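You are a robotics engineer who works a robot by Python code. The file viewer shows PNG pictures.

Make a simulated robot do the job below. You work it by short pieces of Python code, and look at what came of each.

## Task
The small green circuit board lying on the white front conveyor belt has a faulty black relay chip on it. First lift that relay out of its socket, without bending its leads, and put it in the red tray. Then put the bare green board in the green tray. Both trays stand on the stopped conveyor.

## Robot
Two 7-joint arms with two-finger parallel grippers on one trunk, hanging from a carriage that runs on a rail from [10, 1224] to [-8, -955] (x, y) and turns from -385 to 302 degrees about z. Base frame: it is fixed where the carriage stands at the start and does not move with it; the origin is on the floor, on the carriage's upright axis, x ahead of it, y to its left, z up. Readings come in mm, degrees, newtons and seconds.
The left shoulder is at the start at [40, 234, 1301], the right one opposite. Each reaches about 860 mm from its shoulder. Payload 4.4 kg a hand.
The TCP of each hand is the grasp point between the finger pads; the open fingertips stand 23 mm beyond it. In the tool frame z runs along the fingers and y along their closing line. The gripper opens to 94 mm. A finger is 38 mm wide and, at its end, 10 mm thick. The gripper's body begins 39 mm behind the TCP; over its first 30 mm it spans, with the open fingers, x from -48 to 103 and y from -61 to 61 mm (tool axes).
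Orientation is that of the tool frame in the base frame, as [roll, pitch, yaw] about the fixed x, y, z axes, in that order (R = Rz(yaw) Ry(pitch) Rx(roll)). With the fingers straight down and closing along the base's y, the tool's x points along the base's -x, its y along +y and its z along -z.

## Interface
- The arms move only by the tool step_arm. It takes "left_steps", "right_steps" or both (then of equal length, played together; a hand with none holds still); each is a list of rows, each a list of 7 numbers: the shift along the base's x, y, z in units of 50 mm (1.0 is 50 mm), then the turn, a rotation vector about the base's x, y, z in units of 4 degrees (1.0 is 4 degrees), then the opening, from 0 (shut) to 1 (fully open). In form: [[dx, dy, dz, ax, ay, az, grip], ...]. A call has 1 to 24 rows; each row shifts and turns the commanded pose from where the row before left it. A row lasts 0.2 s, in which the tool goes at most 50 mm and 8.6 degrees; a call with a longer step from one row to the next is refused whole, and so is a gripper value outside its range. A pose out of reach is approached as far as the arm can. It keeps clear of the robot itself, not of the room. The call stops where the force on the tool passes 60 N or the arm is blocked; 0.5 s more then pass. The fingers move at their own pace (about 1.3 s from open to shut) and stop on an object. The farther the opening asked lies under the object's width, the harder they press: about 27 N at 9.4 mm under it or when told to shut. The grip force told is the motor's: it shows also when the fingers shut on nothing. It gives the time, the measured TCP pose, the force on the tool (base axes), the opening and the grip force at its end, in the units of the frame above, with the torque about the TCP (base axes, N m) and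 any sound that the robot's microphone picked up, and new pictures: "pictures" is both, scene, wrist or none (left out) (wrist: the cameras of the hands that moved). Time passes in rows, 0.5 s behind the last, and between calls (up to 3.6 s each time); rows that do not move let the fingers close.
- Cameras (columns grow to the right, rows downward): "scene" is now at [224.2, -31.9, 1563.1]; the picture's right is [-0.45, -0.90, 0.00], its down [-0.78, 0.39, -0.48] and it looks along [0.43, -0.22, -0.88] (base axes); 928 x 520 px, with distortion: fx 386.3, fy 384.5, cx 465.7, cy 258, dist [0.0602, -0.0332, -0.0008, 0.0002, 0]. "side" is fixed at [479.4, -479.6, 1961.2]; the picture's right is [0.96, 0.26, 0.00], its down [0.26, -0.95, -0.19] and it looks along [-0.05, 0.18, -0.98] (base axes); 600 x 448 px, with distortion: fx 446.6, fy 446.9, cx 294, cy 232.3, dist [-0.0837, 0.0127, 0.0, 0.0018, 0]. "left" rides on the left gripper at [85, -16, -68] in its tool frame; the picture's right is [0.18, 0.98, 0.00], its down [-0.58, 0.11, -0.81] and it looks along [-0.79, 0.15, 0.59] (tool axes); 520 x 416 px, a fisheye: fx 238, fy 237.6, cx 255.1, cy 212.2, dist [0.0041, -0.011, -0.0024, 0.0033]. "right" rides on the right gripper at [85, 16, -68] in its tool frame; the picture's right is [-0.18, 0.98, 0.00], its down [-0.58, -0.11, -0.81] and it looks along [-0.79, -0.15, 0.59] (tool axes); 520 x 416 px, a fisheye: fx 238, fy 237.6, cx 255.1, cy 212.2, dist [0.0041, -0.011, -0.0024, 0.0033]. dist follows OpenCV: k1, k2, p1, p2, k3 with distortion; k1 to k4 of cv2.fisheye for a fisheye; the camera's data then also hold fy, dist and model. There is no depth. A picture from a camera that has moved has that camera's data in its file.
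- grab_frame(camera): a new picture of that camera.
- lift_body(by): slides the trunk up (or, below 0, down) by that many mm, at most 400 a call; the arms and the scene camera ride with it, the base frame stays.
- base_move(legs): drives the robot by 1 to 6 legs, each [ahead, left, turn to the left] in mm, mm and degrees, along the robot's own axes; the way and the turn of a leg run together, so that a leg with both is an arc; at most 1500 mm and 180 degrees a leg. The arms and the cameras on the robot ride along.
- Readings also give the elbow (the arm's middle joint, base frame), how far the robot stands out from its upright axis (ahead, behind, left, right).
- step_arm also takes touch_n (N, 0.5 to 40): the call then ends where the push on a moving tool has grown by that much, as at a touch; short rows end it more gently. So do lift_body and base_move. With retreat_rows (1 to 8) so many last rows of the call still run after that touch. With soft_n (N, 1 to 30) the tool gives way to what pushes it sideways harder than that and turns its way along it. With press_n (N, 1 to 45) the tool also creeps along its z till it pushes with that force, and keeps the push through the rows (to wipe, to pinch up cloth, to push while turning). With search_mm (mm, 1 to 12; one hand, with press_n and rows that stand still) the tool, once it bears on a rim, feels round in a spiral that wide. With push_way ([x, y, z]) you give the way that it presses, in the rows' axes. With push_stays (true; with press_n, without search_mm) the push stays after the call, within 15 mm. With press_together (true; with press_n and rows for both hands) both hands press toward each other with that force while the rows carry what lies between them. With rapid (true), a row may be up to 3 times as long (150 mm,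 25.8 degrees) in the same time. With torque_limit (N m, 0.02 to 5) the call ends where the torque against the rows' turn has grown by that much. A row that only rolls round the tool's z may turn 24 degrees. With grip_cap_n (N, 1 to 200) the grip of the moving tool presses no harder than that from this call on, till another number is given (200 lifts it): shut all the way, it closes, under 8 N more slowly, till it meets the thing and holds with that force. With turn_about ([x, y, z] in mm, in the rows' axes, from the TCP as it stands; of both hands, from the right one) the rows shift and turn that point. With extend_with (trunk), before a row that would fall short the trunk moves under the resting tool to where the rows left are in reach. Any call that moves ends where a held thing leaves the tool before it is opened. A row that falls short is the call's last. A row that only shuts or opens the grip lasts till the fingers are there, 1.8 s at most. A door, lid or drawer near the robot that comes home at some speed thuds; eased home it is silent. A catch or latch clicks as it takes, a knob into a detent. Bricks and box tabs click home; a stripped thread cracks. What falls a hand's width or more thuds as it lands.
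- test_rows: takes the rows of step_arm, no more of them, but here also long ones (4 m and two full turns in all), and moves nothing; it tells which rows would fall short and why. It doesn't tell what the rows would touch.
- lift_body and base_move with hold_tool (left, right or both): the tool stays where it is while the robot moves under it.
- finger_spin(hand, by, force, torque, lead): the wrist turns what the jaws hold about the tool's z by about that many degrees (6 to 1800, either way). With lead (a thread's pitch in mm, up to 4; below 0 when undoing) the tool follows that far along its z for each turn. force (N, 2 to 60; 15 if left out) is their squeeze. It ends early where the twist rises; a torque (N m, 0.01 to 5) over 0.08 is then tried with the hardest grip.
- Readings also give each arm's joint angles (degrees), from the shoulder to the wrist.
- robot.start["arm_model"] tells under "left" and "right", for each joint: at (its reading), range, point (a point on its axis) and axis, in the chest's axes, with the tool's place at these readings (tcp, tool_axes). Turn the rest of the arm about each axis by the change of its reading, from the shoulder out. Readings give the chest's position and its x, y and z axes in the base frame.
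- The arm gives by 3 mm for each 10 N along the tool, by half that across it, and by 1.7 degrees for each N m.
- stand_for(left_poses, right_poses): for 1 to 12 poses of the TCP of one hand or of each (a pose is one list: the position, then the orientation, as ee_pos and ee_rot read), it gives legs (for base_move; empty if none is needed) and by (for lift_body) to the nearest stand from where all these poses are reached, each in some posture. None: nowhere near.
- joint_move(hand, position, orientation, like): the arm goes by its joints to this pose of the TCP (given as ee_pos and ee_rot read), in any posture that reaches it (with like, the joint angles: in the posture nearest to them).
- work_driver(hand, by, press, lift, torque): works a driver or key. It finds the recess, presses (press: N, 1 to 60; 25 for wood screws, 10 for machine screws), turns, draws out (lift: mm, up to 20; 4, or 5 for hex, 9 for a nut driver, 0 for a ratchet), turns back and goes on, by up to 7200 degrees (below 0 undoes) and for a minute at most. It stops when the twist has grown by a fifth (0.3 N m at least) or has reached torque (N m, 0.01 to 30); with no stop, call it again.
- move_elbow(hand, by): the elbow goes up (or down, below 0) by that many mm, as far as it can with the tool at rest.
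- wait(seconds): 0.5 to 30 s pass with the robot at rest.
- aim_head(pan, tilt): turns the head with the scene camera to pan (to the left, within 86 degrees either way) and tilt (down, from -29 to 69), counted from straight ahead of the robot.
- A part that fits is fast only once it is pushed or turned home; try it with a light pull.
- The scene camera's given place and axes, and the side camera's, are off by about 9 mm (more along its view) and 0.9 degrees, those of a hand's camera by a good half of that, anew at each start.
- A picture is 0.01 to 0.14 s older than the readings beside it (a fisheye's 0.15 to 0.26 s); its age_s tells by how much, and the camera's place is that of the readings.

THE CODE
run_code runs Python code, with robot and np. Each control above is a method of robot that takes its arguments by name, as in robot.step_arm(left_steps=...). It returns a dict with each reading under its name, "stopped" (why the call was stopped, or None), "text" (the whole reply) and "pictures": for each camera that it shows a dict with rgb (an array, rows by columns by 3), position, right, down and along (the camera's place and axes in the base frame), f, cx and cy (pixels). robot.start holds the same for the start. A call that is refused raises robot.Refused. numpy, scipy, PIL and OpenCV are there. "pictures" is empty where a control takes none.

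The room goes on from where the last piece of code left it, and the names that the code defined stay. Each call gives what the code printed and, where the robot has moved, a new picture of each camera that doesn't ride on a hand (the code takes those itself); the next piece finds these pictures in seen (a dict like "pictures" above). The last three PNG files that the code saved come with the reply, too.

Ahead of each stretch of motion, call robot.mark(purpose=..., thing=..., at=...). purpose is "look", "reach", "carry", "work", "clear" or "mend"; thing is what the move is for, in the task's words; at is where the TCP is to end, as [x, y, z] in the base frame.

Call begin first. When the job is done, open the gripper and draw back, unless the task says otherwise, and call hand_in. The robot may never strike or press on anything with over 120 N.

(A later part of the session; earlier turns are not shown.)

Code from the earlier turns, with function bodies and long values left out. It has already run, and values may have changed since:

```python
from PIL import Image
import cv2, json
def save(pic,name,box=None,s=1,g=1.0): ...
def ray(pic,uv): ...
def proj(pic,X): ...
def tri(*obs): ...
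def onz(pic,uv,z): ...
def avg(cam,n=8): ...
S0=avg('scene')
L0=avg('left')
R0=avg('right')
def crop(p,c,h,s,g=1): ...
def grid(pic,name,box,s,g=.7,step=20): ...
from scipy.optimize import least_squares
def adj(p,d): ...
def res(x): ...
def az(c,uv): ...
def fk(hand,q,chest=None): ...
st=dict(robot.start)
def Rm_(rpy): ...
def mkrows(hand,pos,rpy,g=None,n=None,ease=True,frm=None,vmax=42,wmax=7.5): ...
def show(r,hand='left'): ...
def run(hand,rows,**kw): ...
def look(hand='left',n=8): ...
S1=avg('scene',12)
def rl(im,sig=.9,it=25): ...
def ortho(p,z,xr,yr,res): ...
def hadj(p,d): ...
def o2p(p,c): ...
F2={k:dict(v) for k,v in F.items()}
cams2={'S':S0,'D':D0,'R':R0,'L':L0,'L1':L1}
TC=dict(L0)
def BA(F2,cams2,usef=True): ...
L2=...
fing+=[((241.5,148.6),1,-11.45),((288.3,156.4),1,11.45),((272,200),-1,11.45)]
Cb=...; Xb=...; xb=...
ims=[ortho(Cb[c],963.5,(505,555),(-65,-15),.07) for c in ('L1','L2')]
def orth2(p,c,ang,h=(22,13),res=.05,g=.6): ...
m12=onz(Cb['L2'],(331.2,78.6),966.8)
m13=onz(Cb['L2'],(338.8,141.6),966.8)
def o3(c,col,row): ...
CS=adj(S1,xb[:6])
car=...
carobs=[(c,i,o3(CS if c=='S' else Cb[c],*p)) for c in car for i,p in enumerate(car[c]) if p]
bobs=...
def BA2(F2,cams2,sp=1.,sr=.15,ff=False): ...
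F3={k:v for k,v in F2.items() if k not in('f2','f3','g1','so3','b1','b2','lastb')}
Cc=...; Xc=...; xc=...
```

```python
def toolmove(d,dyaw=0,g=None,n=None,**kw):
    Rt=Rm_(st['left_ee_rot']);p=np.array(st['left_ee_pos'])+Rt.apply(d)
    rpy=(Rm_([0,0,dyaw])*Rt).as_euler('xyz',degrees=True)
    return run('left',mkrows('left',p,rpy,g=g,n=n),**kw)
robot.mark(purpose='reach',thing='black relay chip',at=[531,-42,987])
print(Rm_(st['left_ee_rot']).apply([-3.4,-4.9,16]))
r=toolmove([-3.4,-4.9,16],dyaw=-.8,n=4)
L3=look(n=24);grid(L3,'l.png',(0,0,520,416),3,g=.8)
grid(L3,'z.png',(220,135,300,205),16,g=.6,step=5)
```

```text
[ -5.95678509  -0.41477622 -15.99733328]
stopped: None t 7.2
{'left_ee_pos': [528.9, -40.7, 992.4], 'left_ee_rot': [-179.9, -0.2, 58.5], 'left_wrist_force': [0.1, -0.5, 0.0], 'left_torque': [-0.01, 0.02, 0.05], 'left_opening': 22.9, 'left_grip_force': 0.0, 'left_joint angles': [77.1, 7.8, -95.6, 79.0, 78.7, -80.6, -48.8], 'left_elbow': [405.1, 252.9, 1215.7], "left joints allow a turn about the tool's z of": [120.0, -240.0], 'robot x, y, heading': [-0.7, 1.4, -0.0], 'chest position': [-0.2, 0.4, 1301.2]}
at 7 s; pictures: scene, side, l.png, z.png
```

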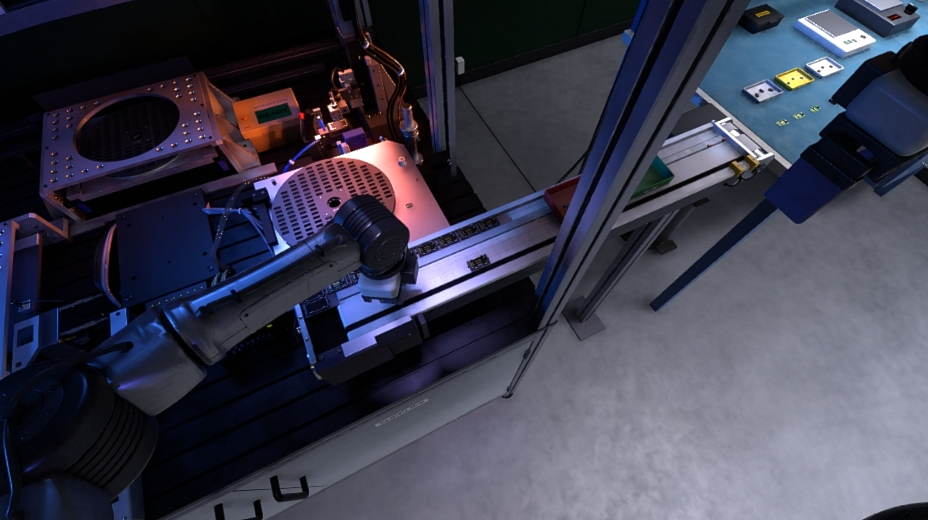

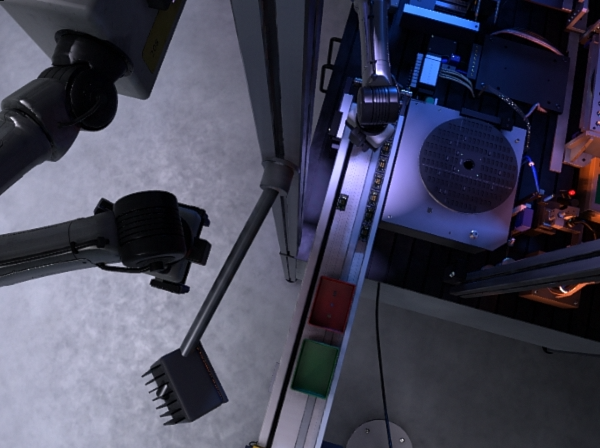

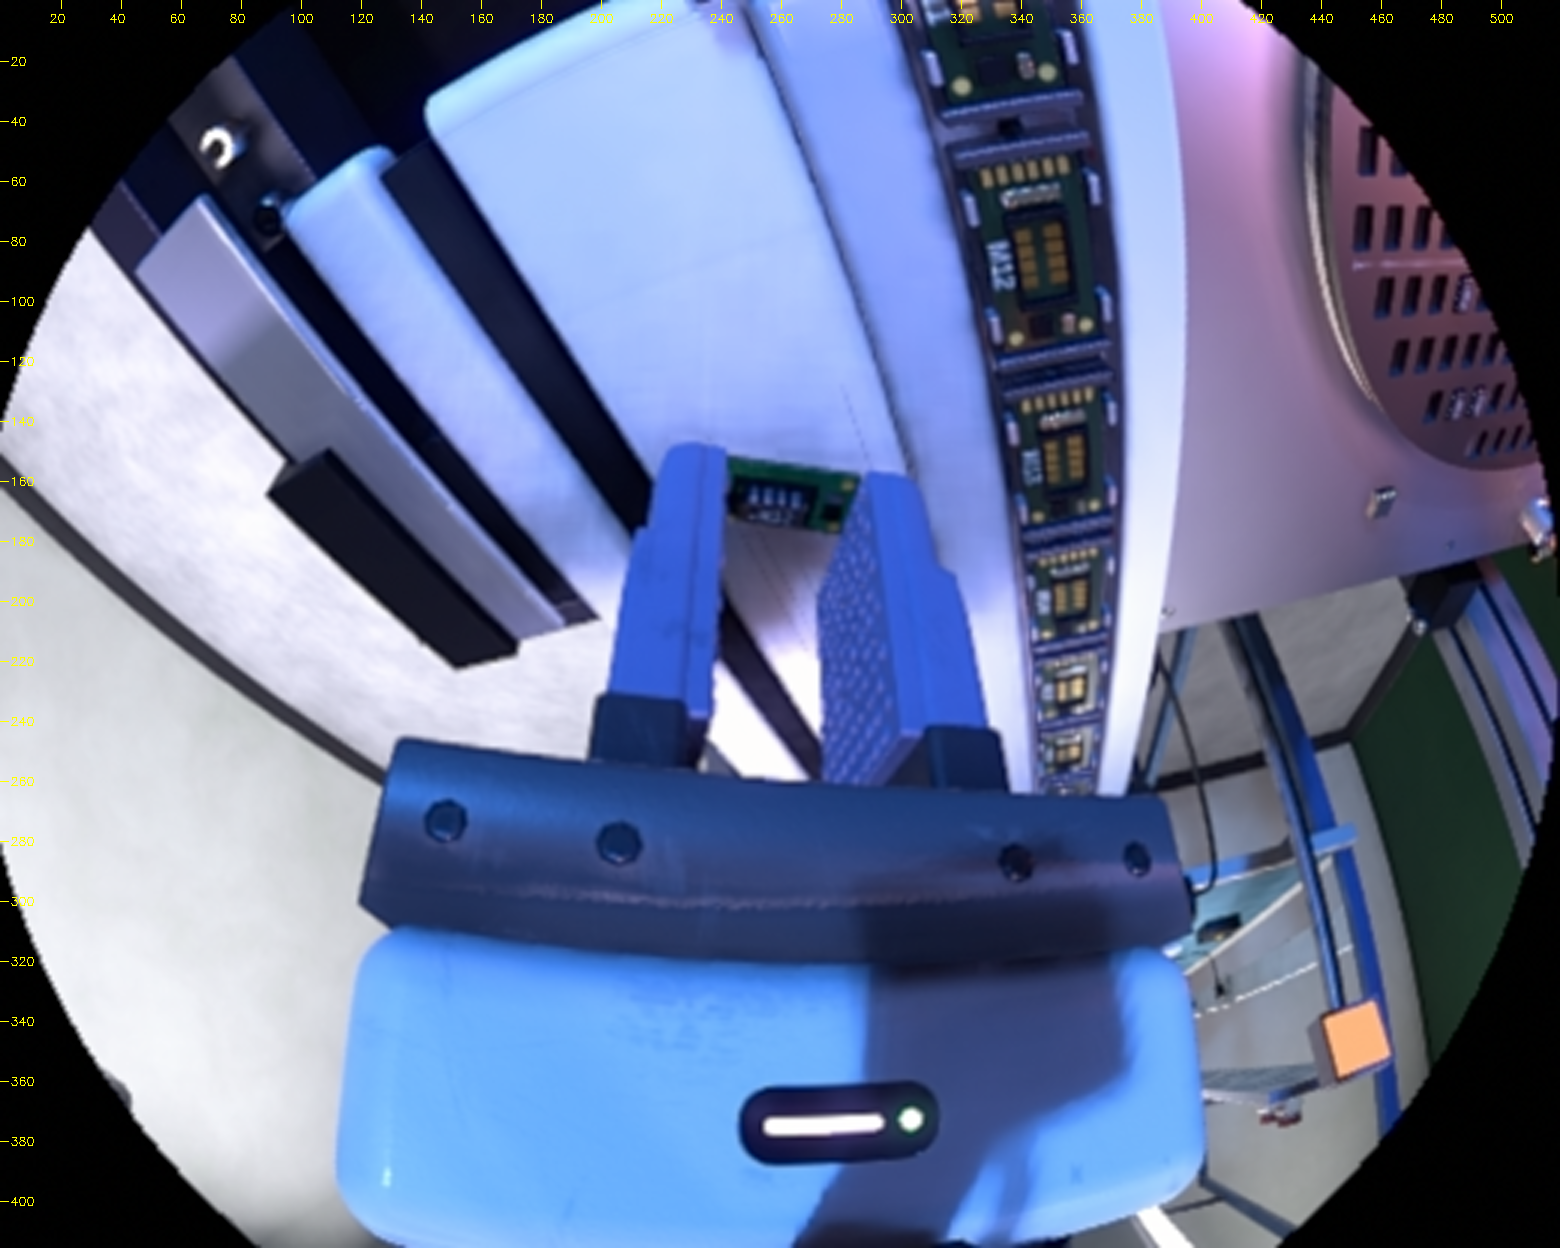

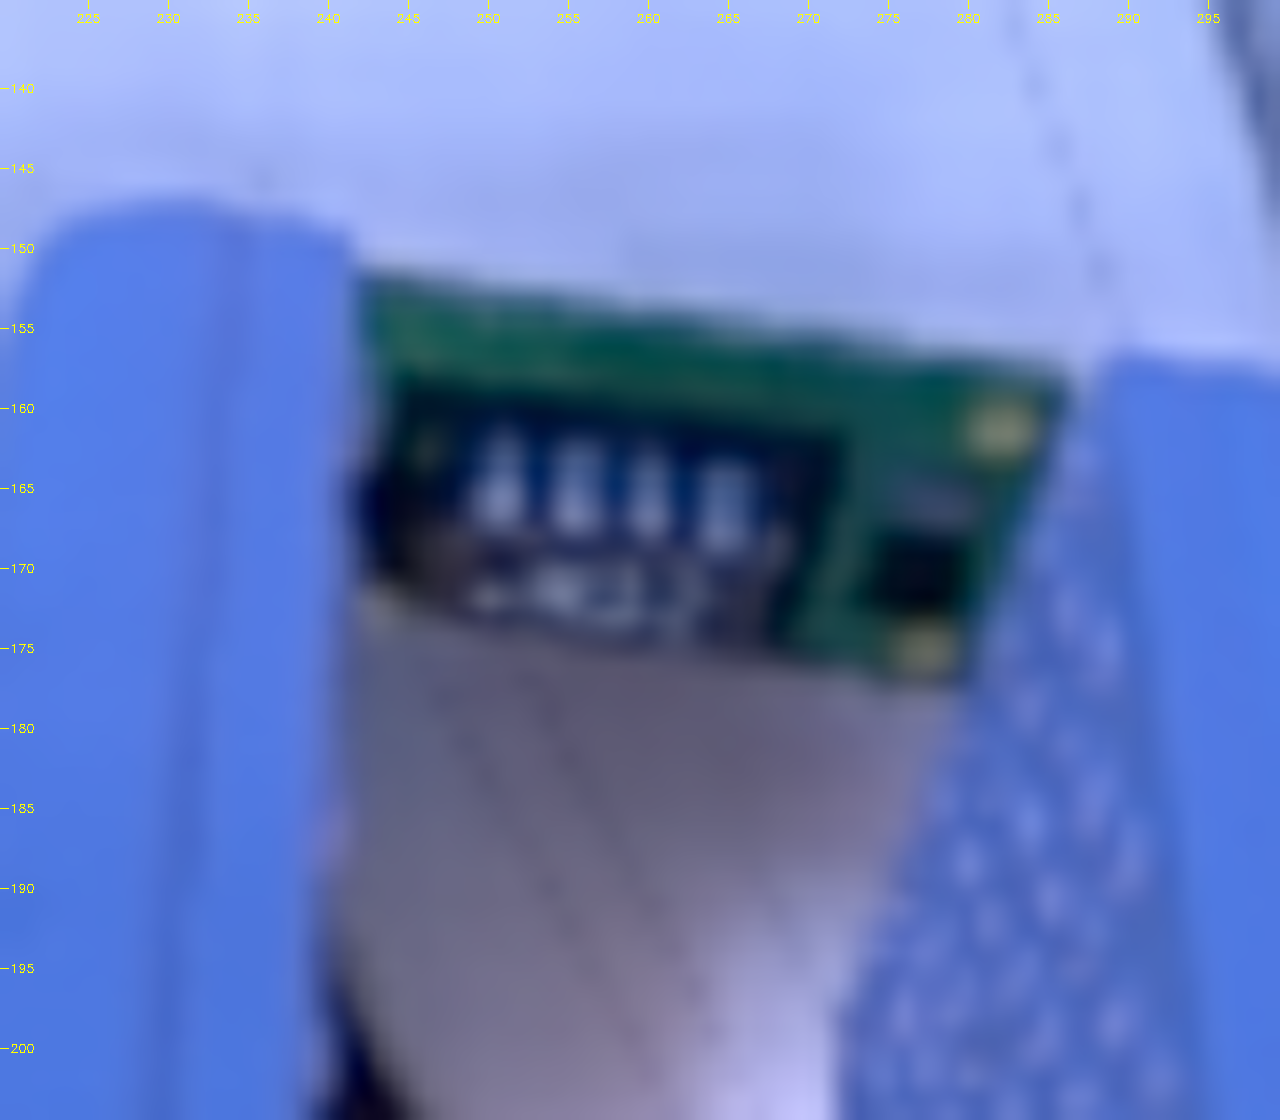

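```python
REF=Cc['L2'];TT=Cc['T'];BP=xc[50:54].copy();print(BP)
k=xc[45:50];t=np.radians(k[3]);e=np.array([np.cos(t),np.sin(t),0])
PT=[k[:3]+i*k[4]*e+s*e for i in (3,4,5,6) for s in(-13,0,13)]+[k[:3]+7*k[4]*e-15*e]+[Xc[n] for n in('lp1','lp2','bc','k1','k2','k3')]
def patch(p,c,h,res=.25):
    return ortho(p,c[2],(c[0]-h,c[0]+h-1e-6),(c[1]-h,c[1]+h-1e-6),res).mean(2).clip(0,255).astype(np.float32)**.7
def track(p,extra=(),ref=None,PT_=None,verbose=False):
    ref=REF if ref is None else ref;pts=list(PT if PT_ is None else PT_)+list(extra)
    c0=hadj(p,xc[18:24]);c0['f']=REF['f'];c0['fy']=REF['fy'];d=np.zeros(6)
    for it in range(4):
        c=adj(c0,d);ob=[]
        for P in pts:
            m=5 if it==0 else 2
            a=patch(ref,P,7);b=patch(c,P,7+m);M=cv2.matchTemplate(b,a,cv2.TM_CCOEFF_NORMED)
            i,j=np.unravel_index(M.argmax(),M.shape)
            if M.max()<.7 or i in(0,M.shape[0]-1) or j in(0,M.shape[1]-1):continue
            sub=lambda a,b,c:(a-c)/(2*(a-2*b+c))
            dx=(i+sub(*M[i-1:i+2,j]))*.25-m;dy=(j+sub(*M[i,j-1:j+2]))*.25-m
            ob.append((P,proj(c,P+[dx,dy,0])[0]))
        X=np.array([o[0] for o in ob]);U=np.array([o[1] for o in ob])
        f=lambda d:np.r_[((proj(adj(c0,d),X)-U)/.25).ravel(),d[:3]/2,d[3:]/[.2,.2,.6]]
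        s=least_squares(f,d,loss='soft_l1');d=s.x
    print('track n',len(ob),'rms',np.sqrt(np.mean((proj(adj(c0,d),X)-U)**2)).round(2),'d',d.round(2))
    return adj(c0,d)
def intool(c,P):
    B=np.array([c[k] for k in('right','down','along')]);Tt=np.array([TT[k] for k in('right','down','along')])
    return Tt.T@(B@(np.array(P)-c['position']))+TT['position']
def report(c,BP=BP):
    b=intool(c,BP[:3]);ax=intool(c,BP[:3]+Rm_([0,0,BP[3]]).apply([57.3,0,0]))-b;up=intool(c,BP[:3]+[0,0,57.3])-b
    print('board in tool',b.round(2),'axis',ax.round(2),'up',up.round(2))
bext=[BP[:3]+Rm_([0,0,BP[3]]).apply([8,2,0])]
report(REF);c3=track(L3,bext);report(c3);c3b=track(L3);report(c3b)
for m in((13.9,5.95),(13.9,-5.95)):print(proj(c3,BP[:3]+Rm_([0,0,BP[3]]).apply([*m,0])))
print(intool(c3,Xc['rtop']))
Image.fromarray(np.vstack([orth2(c3,BP[:3],BP[3]),orth2(c3,BP[:3]+[0,0,5],BP[3])])).save('z.png')
```

```text
[531.10215112 -41.25904036 959.07989347 -30.60681612]
board in tool [-3.47 -5.2  47.99] axis [-0.79 57.3  -0.21] up [  0.22  -0.21 -57.3 ]
track n 20 rms 0.2 d [ 1.77 -0.21  0.61  0.13 -0.08 -0.43]
board in tool [-0.67 -0.76 33.12] axis [ 1.34 57.28 -0.21] up [  0.29  -0.22 -57.3 ]
track n 19 rms 0.2 d [ 1.79 -0.21  0.6   0.13 -0.07 -0.43]
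board in tool [-0.67 -0.77 33.11] axis [ 1.34 57.28 -0.22] up [  0.28  -0.23 -57.3 ]
[[282.17144597 161.03346815]]
[[277.36112311 175.25223494]]
[-0.5544247  -0.15981755 28.15259579]
at 7 s; pictures: z.png
```

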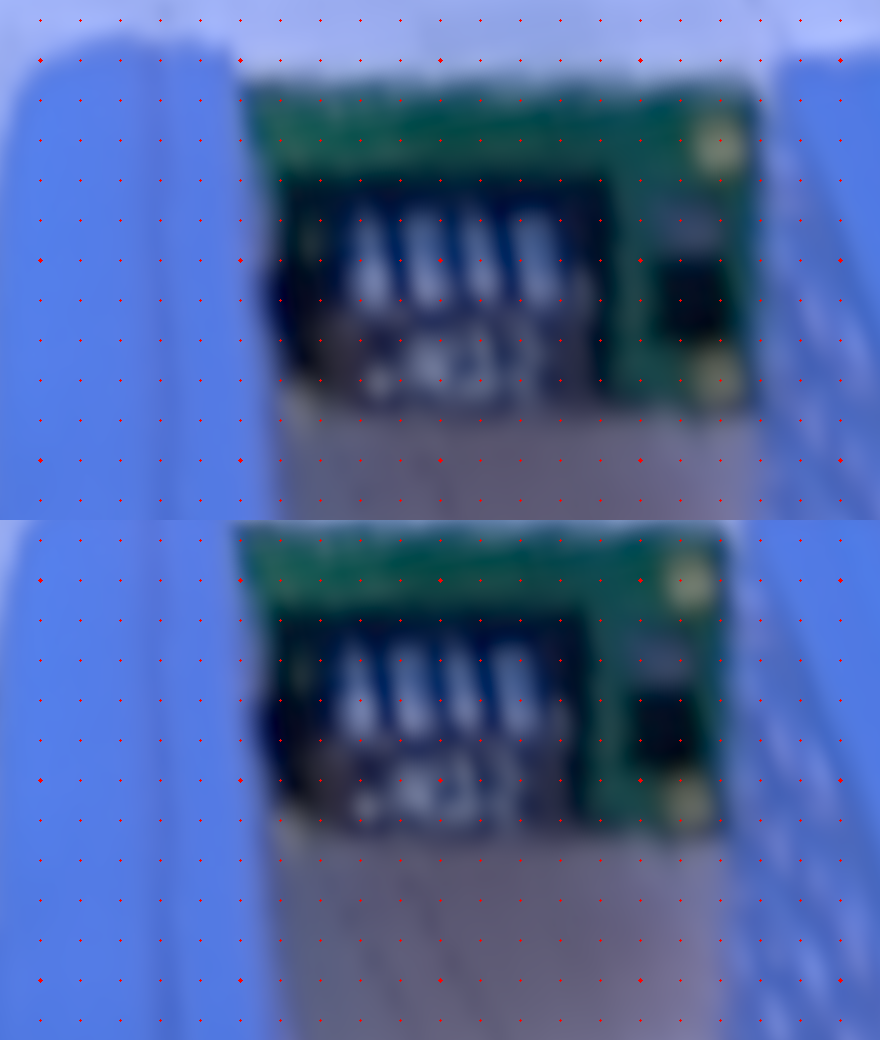

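```python
def st2(im,lo=20,hi=150): return np.clip((im.astype(float)-lo)*255/(hi-lo),0,255).astype(np.uint8)
cc=lambda i:k[:3]+i*k[4]*e
A=[orth2(c3,cc(i),k[3]-180) for i in(6,5,4)];B=[orth2(Cc['L1'],cc(5),k[3]-180),orth2(Cc['L1'],BP[:3],BP[3]),orth2(c3,BP[:3],BP[3])]
Image.fromarray(st2(np.hstack([np.vstack(A),np.vstack(B)]))).save('z.png')
```

```text
at 7 s; pictures: z.png
```

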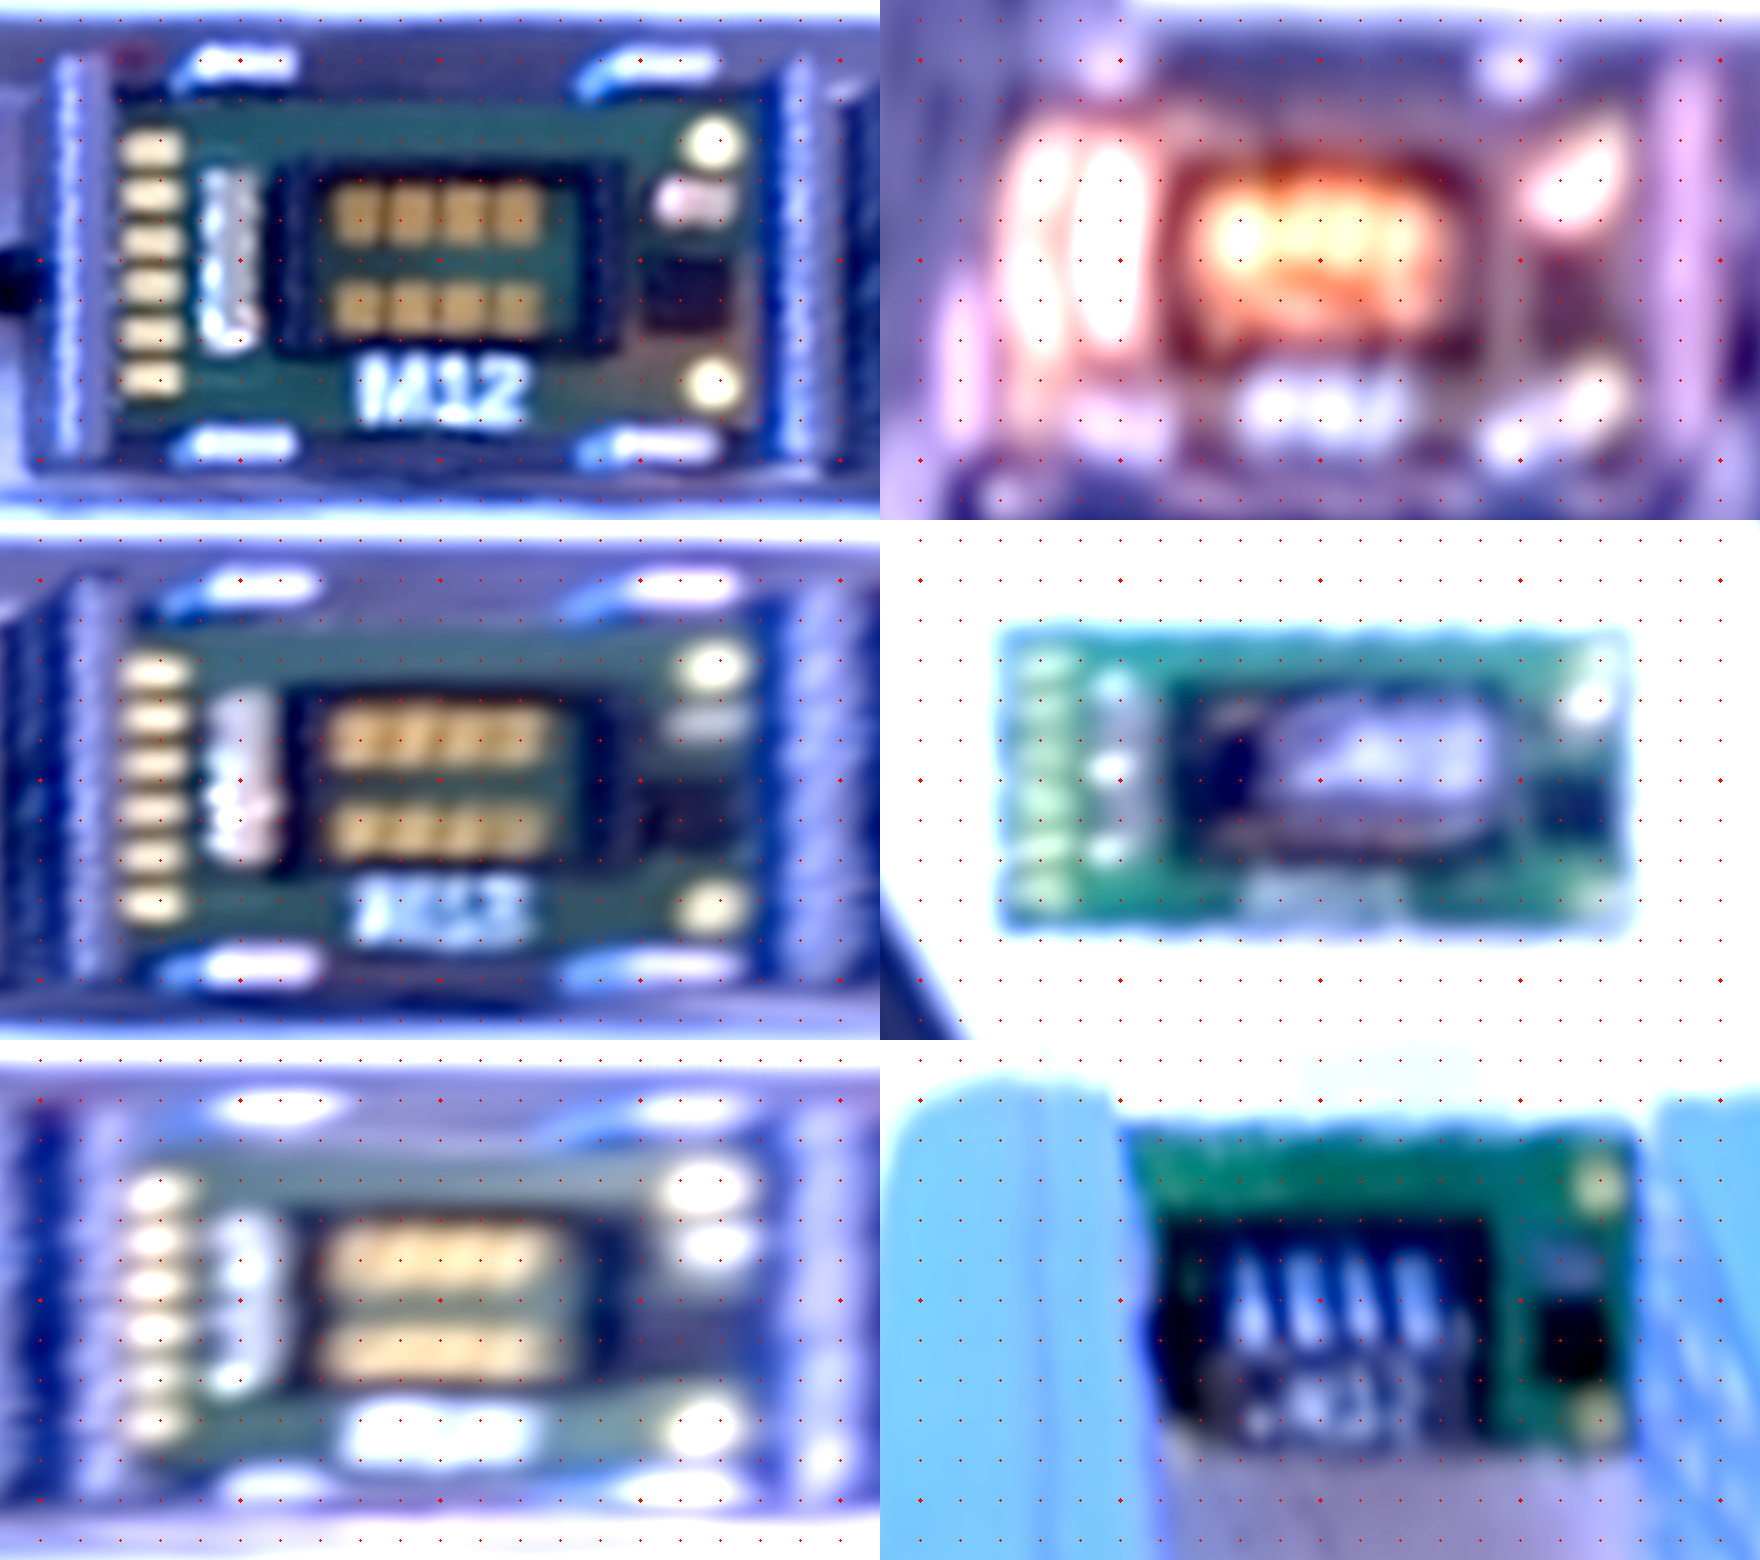

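```python
r=toolmove([-.5,-.6,7.2],dyaw=.6,n=3,touch_n=3)
L4=look(n=16);c4=track(L4);report(c4)
grid(L4,'z.png',(220,135,300,205),16,g=.6,step=5)
```

```text
stopped: stopped in row 3 (left hand): the force on the tool changed by as much as was asked; the commanded pose now lies on the row's line, as far along as the tool got t 8.4
{'left_ee_pos': [529.9, -41.9, 988.6], 'left_ee_rot': [-180.0, -0.2, 59.0], 'left_wrist_force': [-0.3, -0.3, 1.0], 'left_torque': [0.03, 0.02, 0.04], 'left_opening': 22.9, 'left_grip_force': 0.0, 'left_joint angles': [76.7, 7.6, -95.7, 78.6, 78.3, -80.4, -48.3], 'left_elbow': [402.7, 251.7, 1214.2], "left joints allow a turn about the tool's z of": [120.0, -250.0], 'robot x, y, heading': [-0.7, 1.4, -0.0], 'chest position': [-0.1, 0.4, 1301.2]}
track n 19 rms 0.28 d [ 1.6   0.87  0.31  0.19 -0.03 -0.33]
board in tool [ 0.47 -0.06 26.97] axis [ 0.77 57.3  -0.23] up [  0.31  -0.24 -57.3 ]
at 8 s; pictures: scene, side, z.png
```

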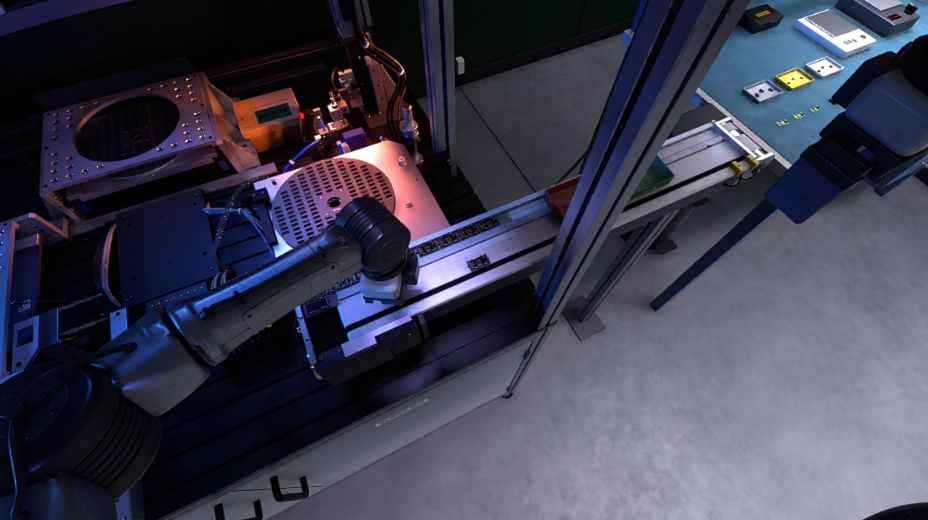

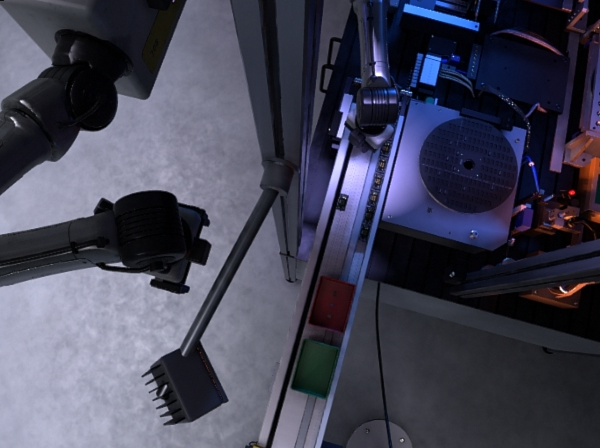

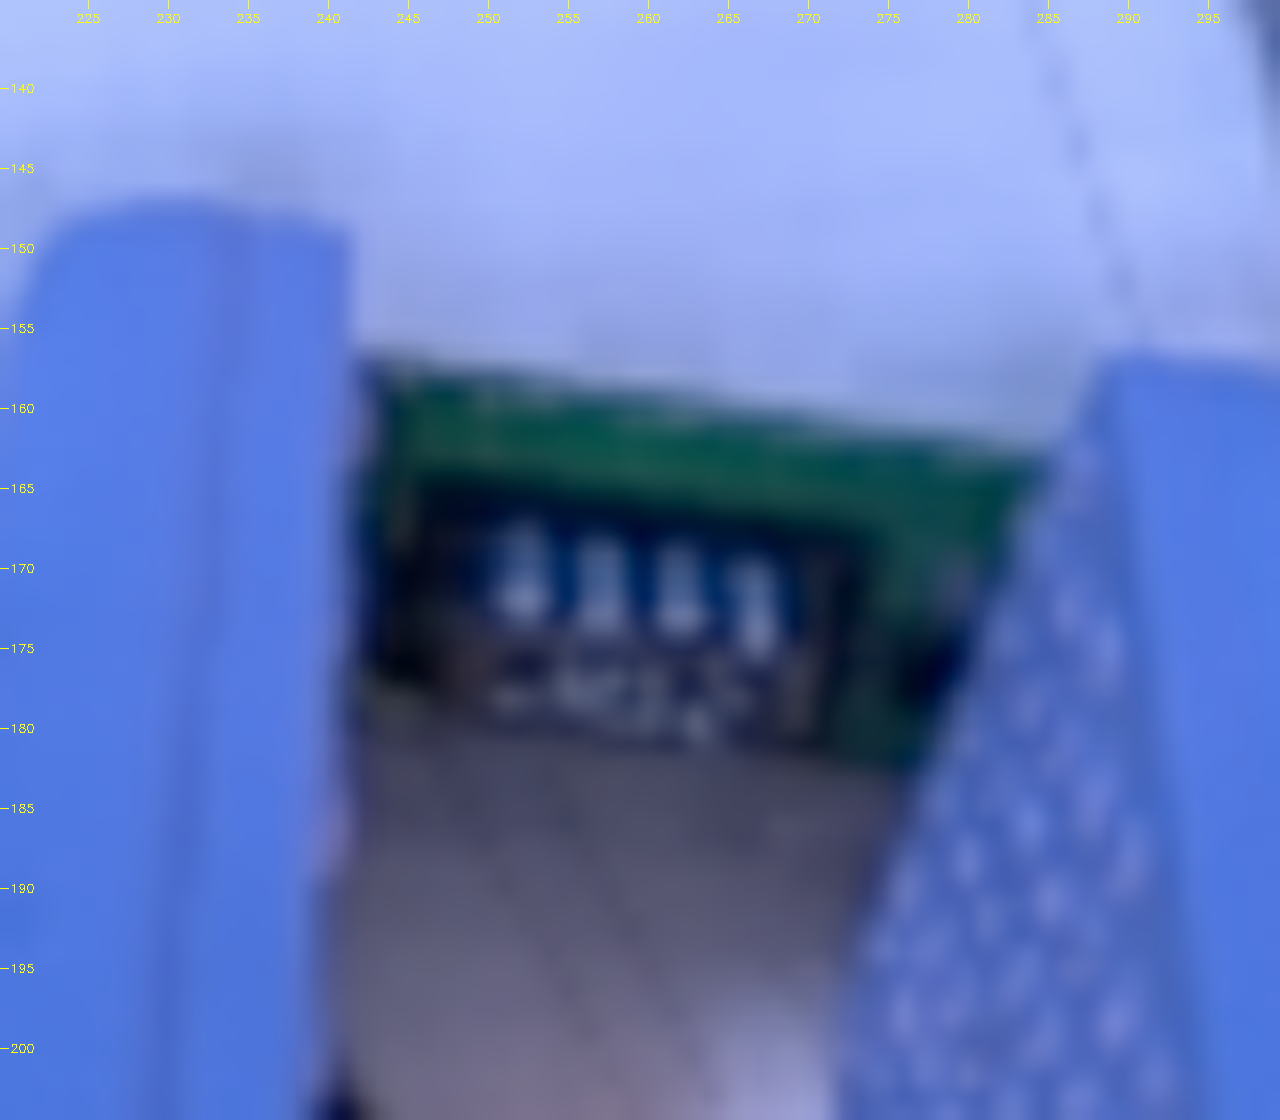

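```python
print(L3['position'],L4['position']);print(r['text'][:400])
r=robot.wait(seconds=.5);st.update(r);show(r)
grid(L4,'l.png',(150,90,370,270),6,g=.8,step=10)
```

```text
[ 561.7   38.8 1062.7] [ 559.9   37.4 1056.9]
t: 8.4
left_ee_pos: [529.9, -41.9, 988.6]
left_ee_rot: [-180.0, -0.2, 59.0]
left_wrist_force: [-0.3, -0.3, 1.0]
left_torque: [0.03, 0.02, 0.04]
left_opening: 22.9
left_grip_force: 0.0
left_joint angles: [76.7, 7.6, -95.7, 78.6, 78.3, -80.4, -48.3]
left_elbow: [402.7, 251.7, 1214.2]
right_ee_pos: [296.3, -428.9, 1307.9]
right_ee_rot: [-180.0, 0.1, 180.0]
right_wrist_force: [-0.8, 0.1, 0.5]
right_to
stopped: None t 9.0
{'left_ee_pos': [529.8, -41.9, 988.6], 'left_ee_rot': [-180.0, -0.2, 59.0], 'left_wrist_force': [0.0, -0.5, 0.0], 'left_mean force': [0.21, 0.0, 0.46], 'left_torque': [-0.01, -0.02, 0.05], 'left_opening': 22.9, 'left_grip_force': 0.0, 'left_joint angles': [76.7, 7.6, -95.7, 78.7, 78.3, -80.4, -48.3], 'left_elbow': [402.7, 251.7, 1214.2], 'robot x, y, heading': [-0.7, 1.4, -0.0], 'chest position': [-0.1, 0.4, 1301.2]}
at 9 s; pictures: scene, side, l.png
```

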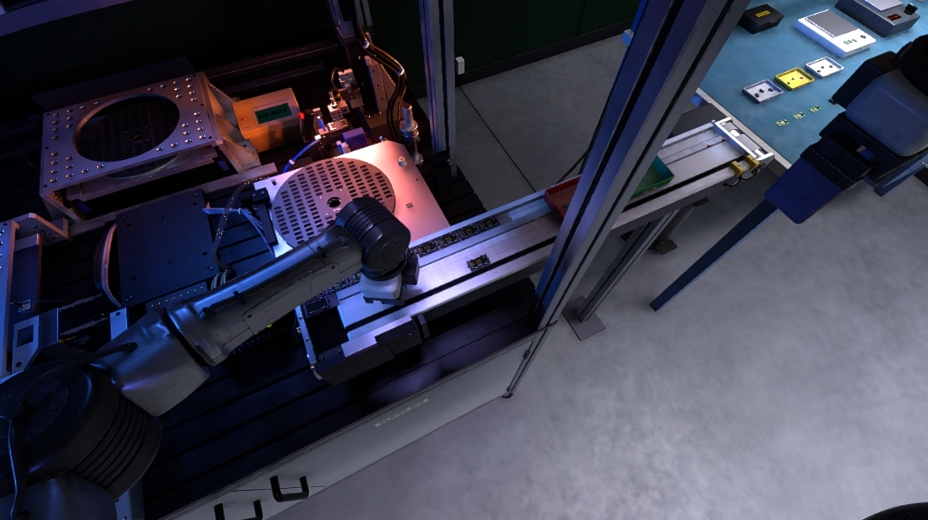

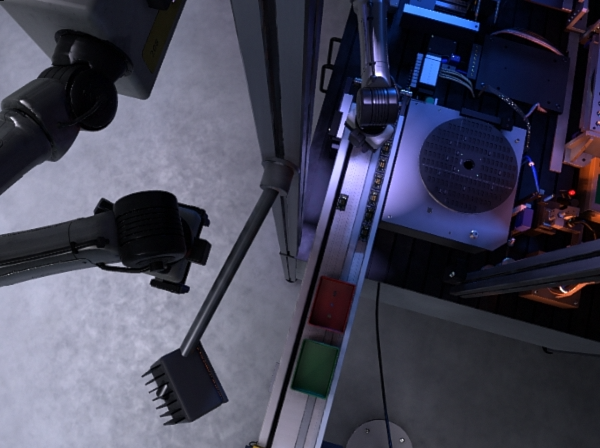

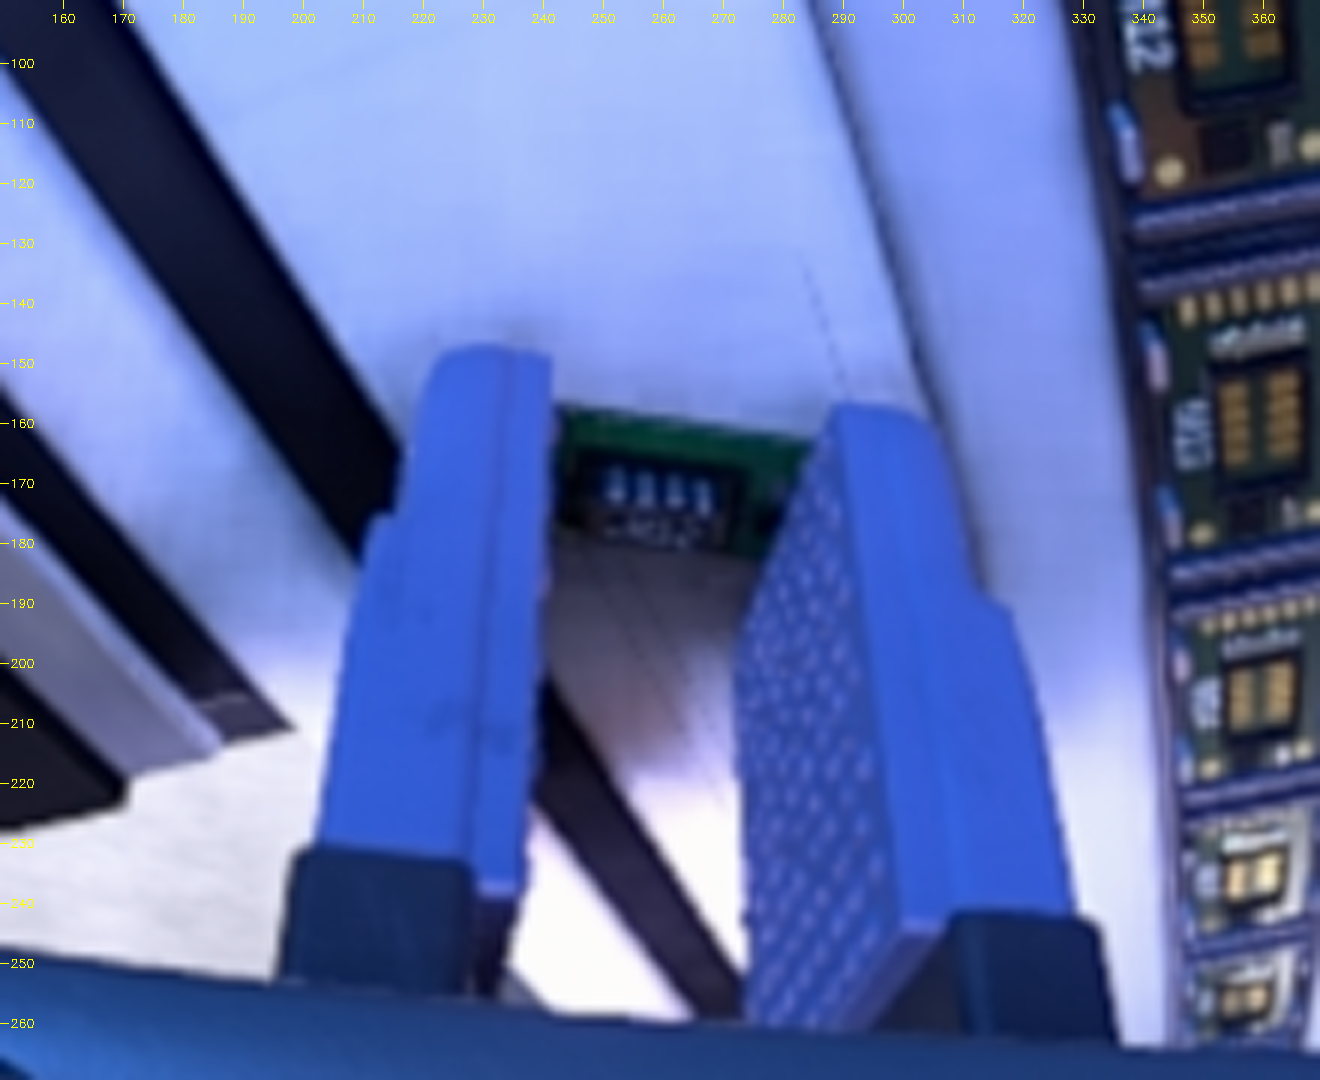

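```python
for q in([78.5, 7.8, -94.9, 78.6, 80.1, -81.7, -48.6],[77.1,7.8,-95.6,79.0,78.7,-80.6,-48.8],[76.7,7.6,-95.7,78.6,78.3,-80.4,-48.3]):print(fk('left',q)[0]+[0,0.4,1301.2])
import io
def prof(c,y,z,x0=490,x1=580):
    im=ortho(c,z,(x0,x1),(y-3,y+3),.1).mean(2).mean(1);return im
img=np.full((1000,1800,3),255,np.uint8)
for j,y in enumerate((-15,25)):
  for c,col in((Cc['L'],(0,160,0)),(Cc['L1'],(255,0,0)),(REF,(0,0,255)),(c4,(0,0,0))):
    pr=prof(c,y,957.6);pts=np.stack([np.arange(len(pr))*2,500*(j+1)-20-pr*1.8],1).astype(np.int32);cv2.polylines(img,[pts],False,col,1)
    if j==0:print(c['position'].round(1))
for x_ in range(490,580,5):cv2.line(img,((x_-490)*20,0),((x_-490)*20,1000),(200,200,200),1);cv2.putText(img,str(x_),((x_-490)*20,495),0,.5,(0,0,0),1)
Image.fromarray(img).save('z.png')
ims=[ortho(c,957.6,(490,600),(-80,80),.1) for c in (Cc['L1'],c4)]
Image.fromarray(cv2.resize((255*(np.clip(np.vstack(ims),0,255)/255)**1.2).astype(np.uint8),None,fx=.7,fy=.7)).save('s.png')
```

```text
[ 535.10096207  -40.88227321 1008.36227347]
[529.0745267  -41.55748518 992.62617436]
[529.16513008 -42.13402925 988.44182871]
[ 352.5  -80.9 1329.2]
[ 427.4  -13.8 1124.8]
[ 566.4   48.8 1078.4]
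[ 562.3   47.1 1057.5]
at 9 s; pictures: z.png, s.png
```

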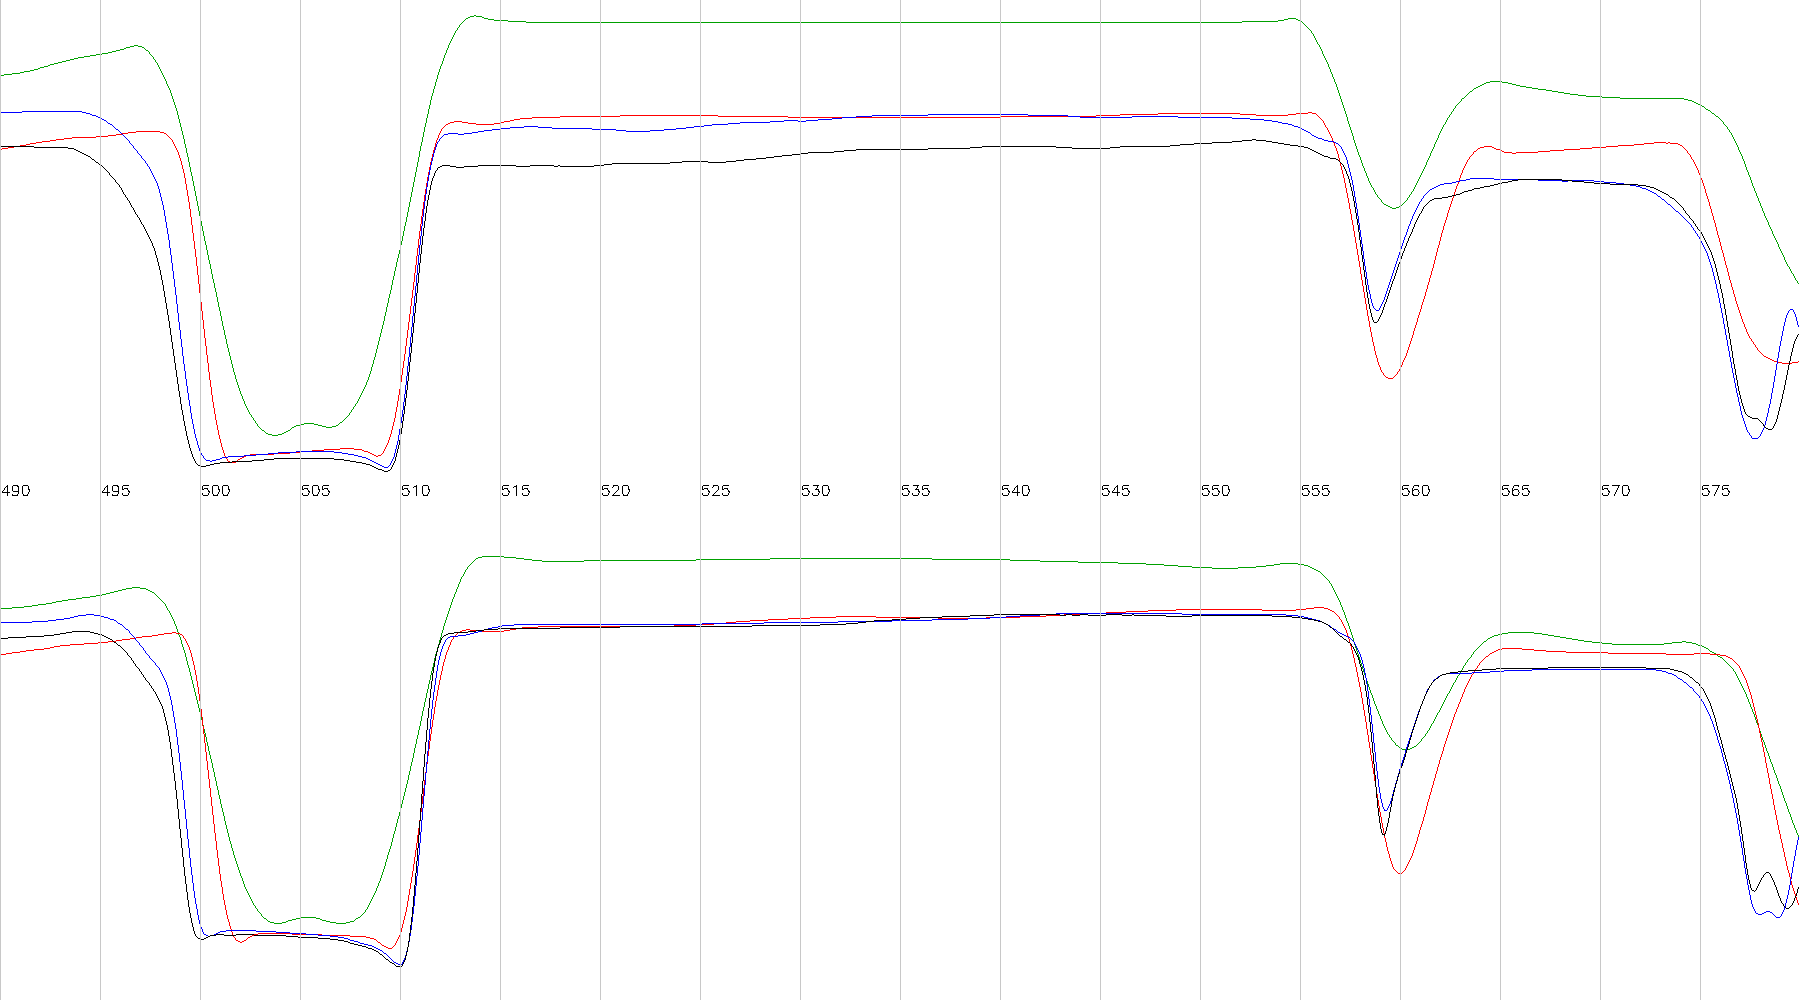

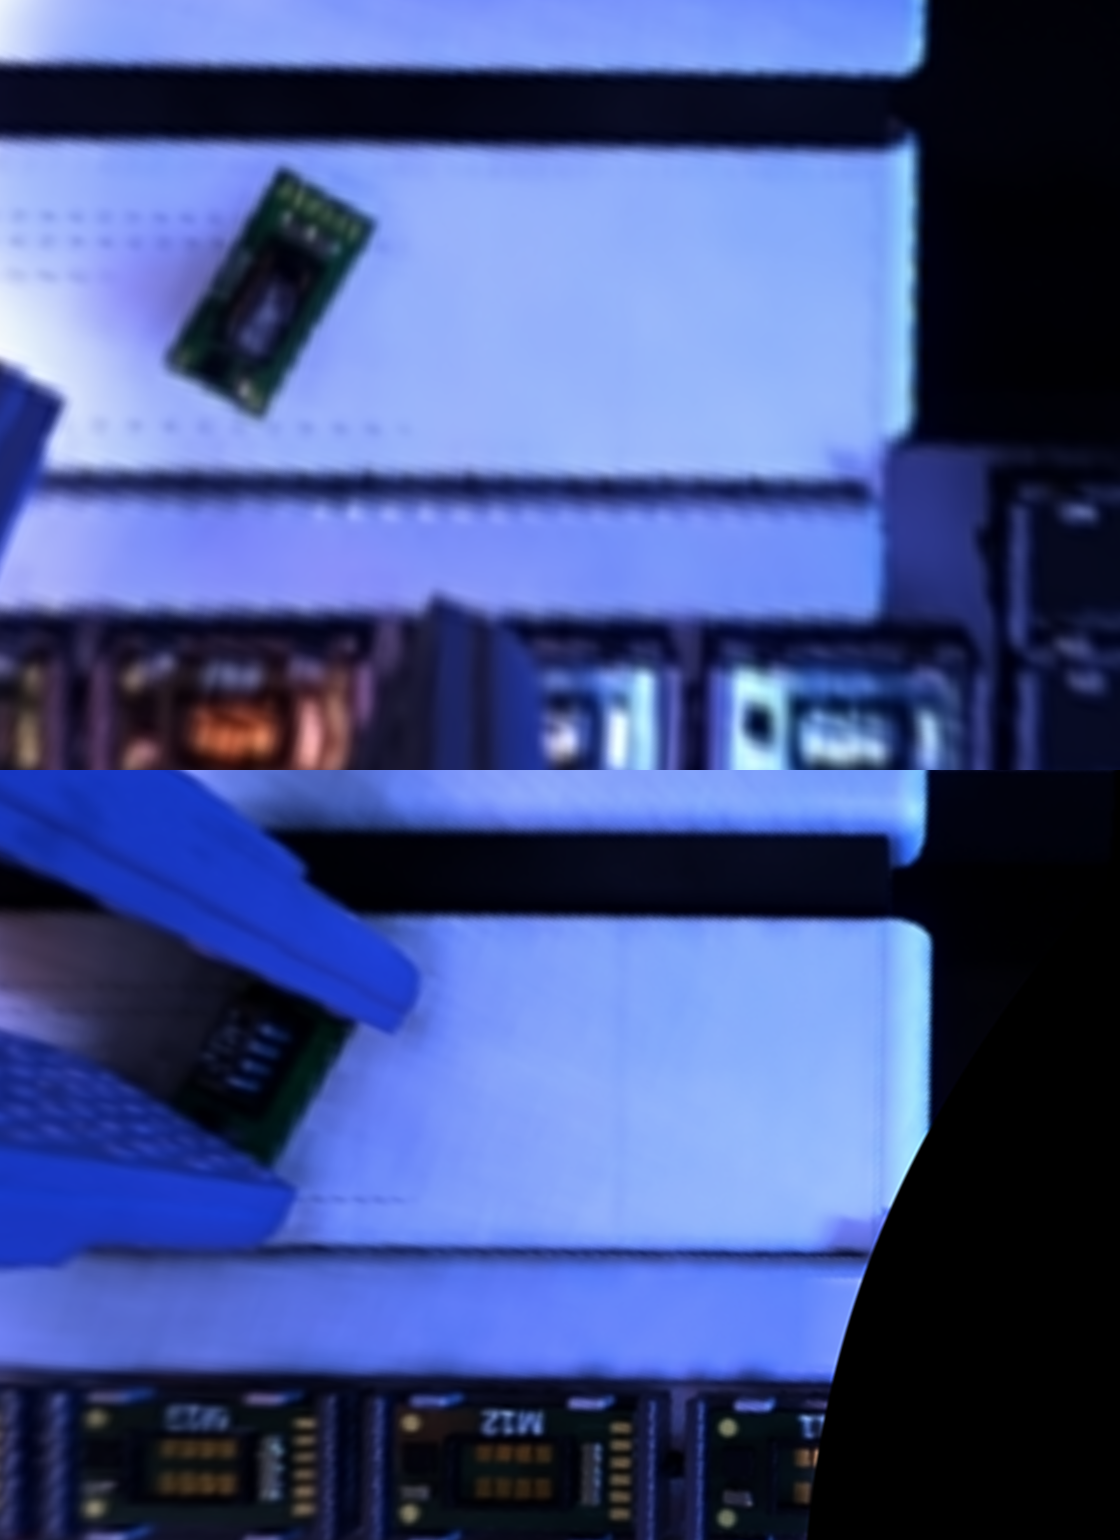

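```python
def overlay(p,w,box,s,zs=(23,26)):
    im=grid(p,'tmp.png',box,s,g=.7,step=10)
    for z,col in zip(zs,((255,0,0),(0,255,0))):
      for sg in(-1,1):
        P=[[x_,sg*w/2,z] for x_ in np.arange(-19,19.1,2)]+([[x_,sg*w/2,z_] for x_ in(-19,19) for z_ in np.arange(-15,23,2)] if z==zs[0] else [])
        for u,v in proj(TT,P):cv2.circle(im,(int((u-box[0]+.5)*s),int((v-box[1]+.5)*s)),2,col,-1)
    return im
a=overlay(L0,93.8,(140,130,190,230),10);b=overlay(L0,93.8,(315,150,365,250),10);c=overlay(L3,22.9,(215,135,310,235),10)
import os;os.remove('tmp.png')
Image.fromarray(np.hstack([a,b,c])).save('z.png')
grid(R0,'r.png',(320,110,440,260),8,g=.55,step=10)
grid(S0,'s.png',(750,120,860,240),9,g=.5,step=10)
```

```text
at 9 s; pictures: z.png, r.png, s.png
```

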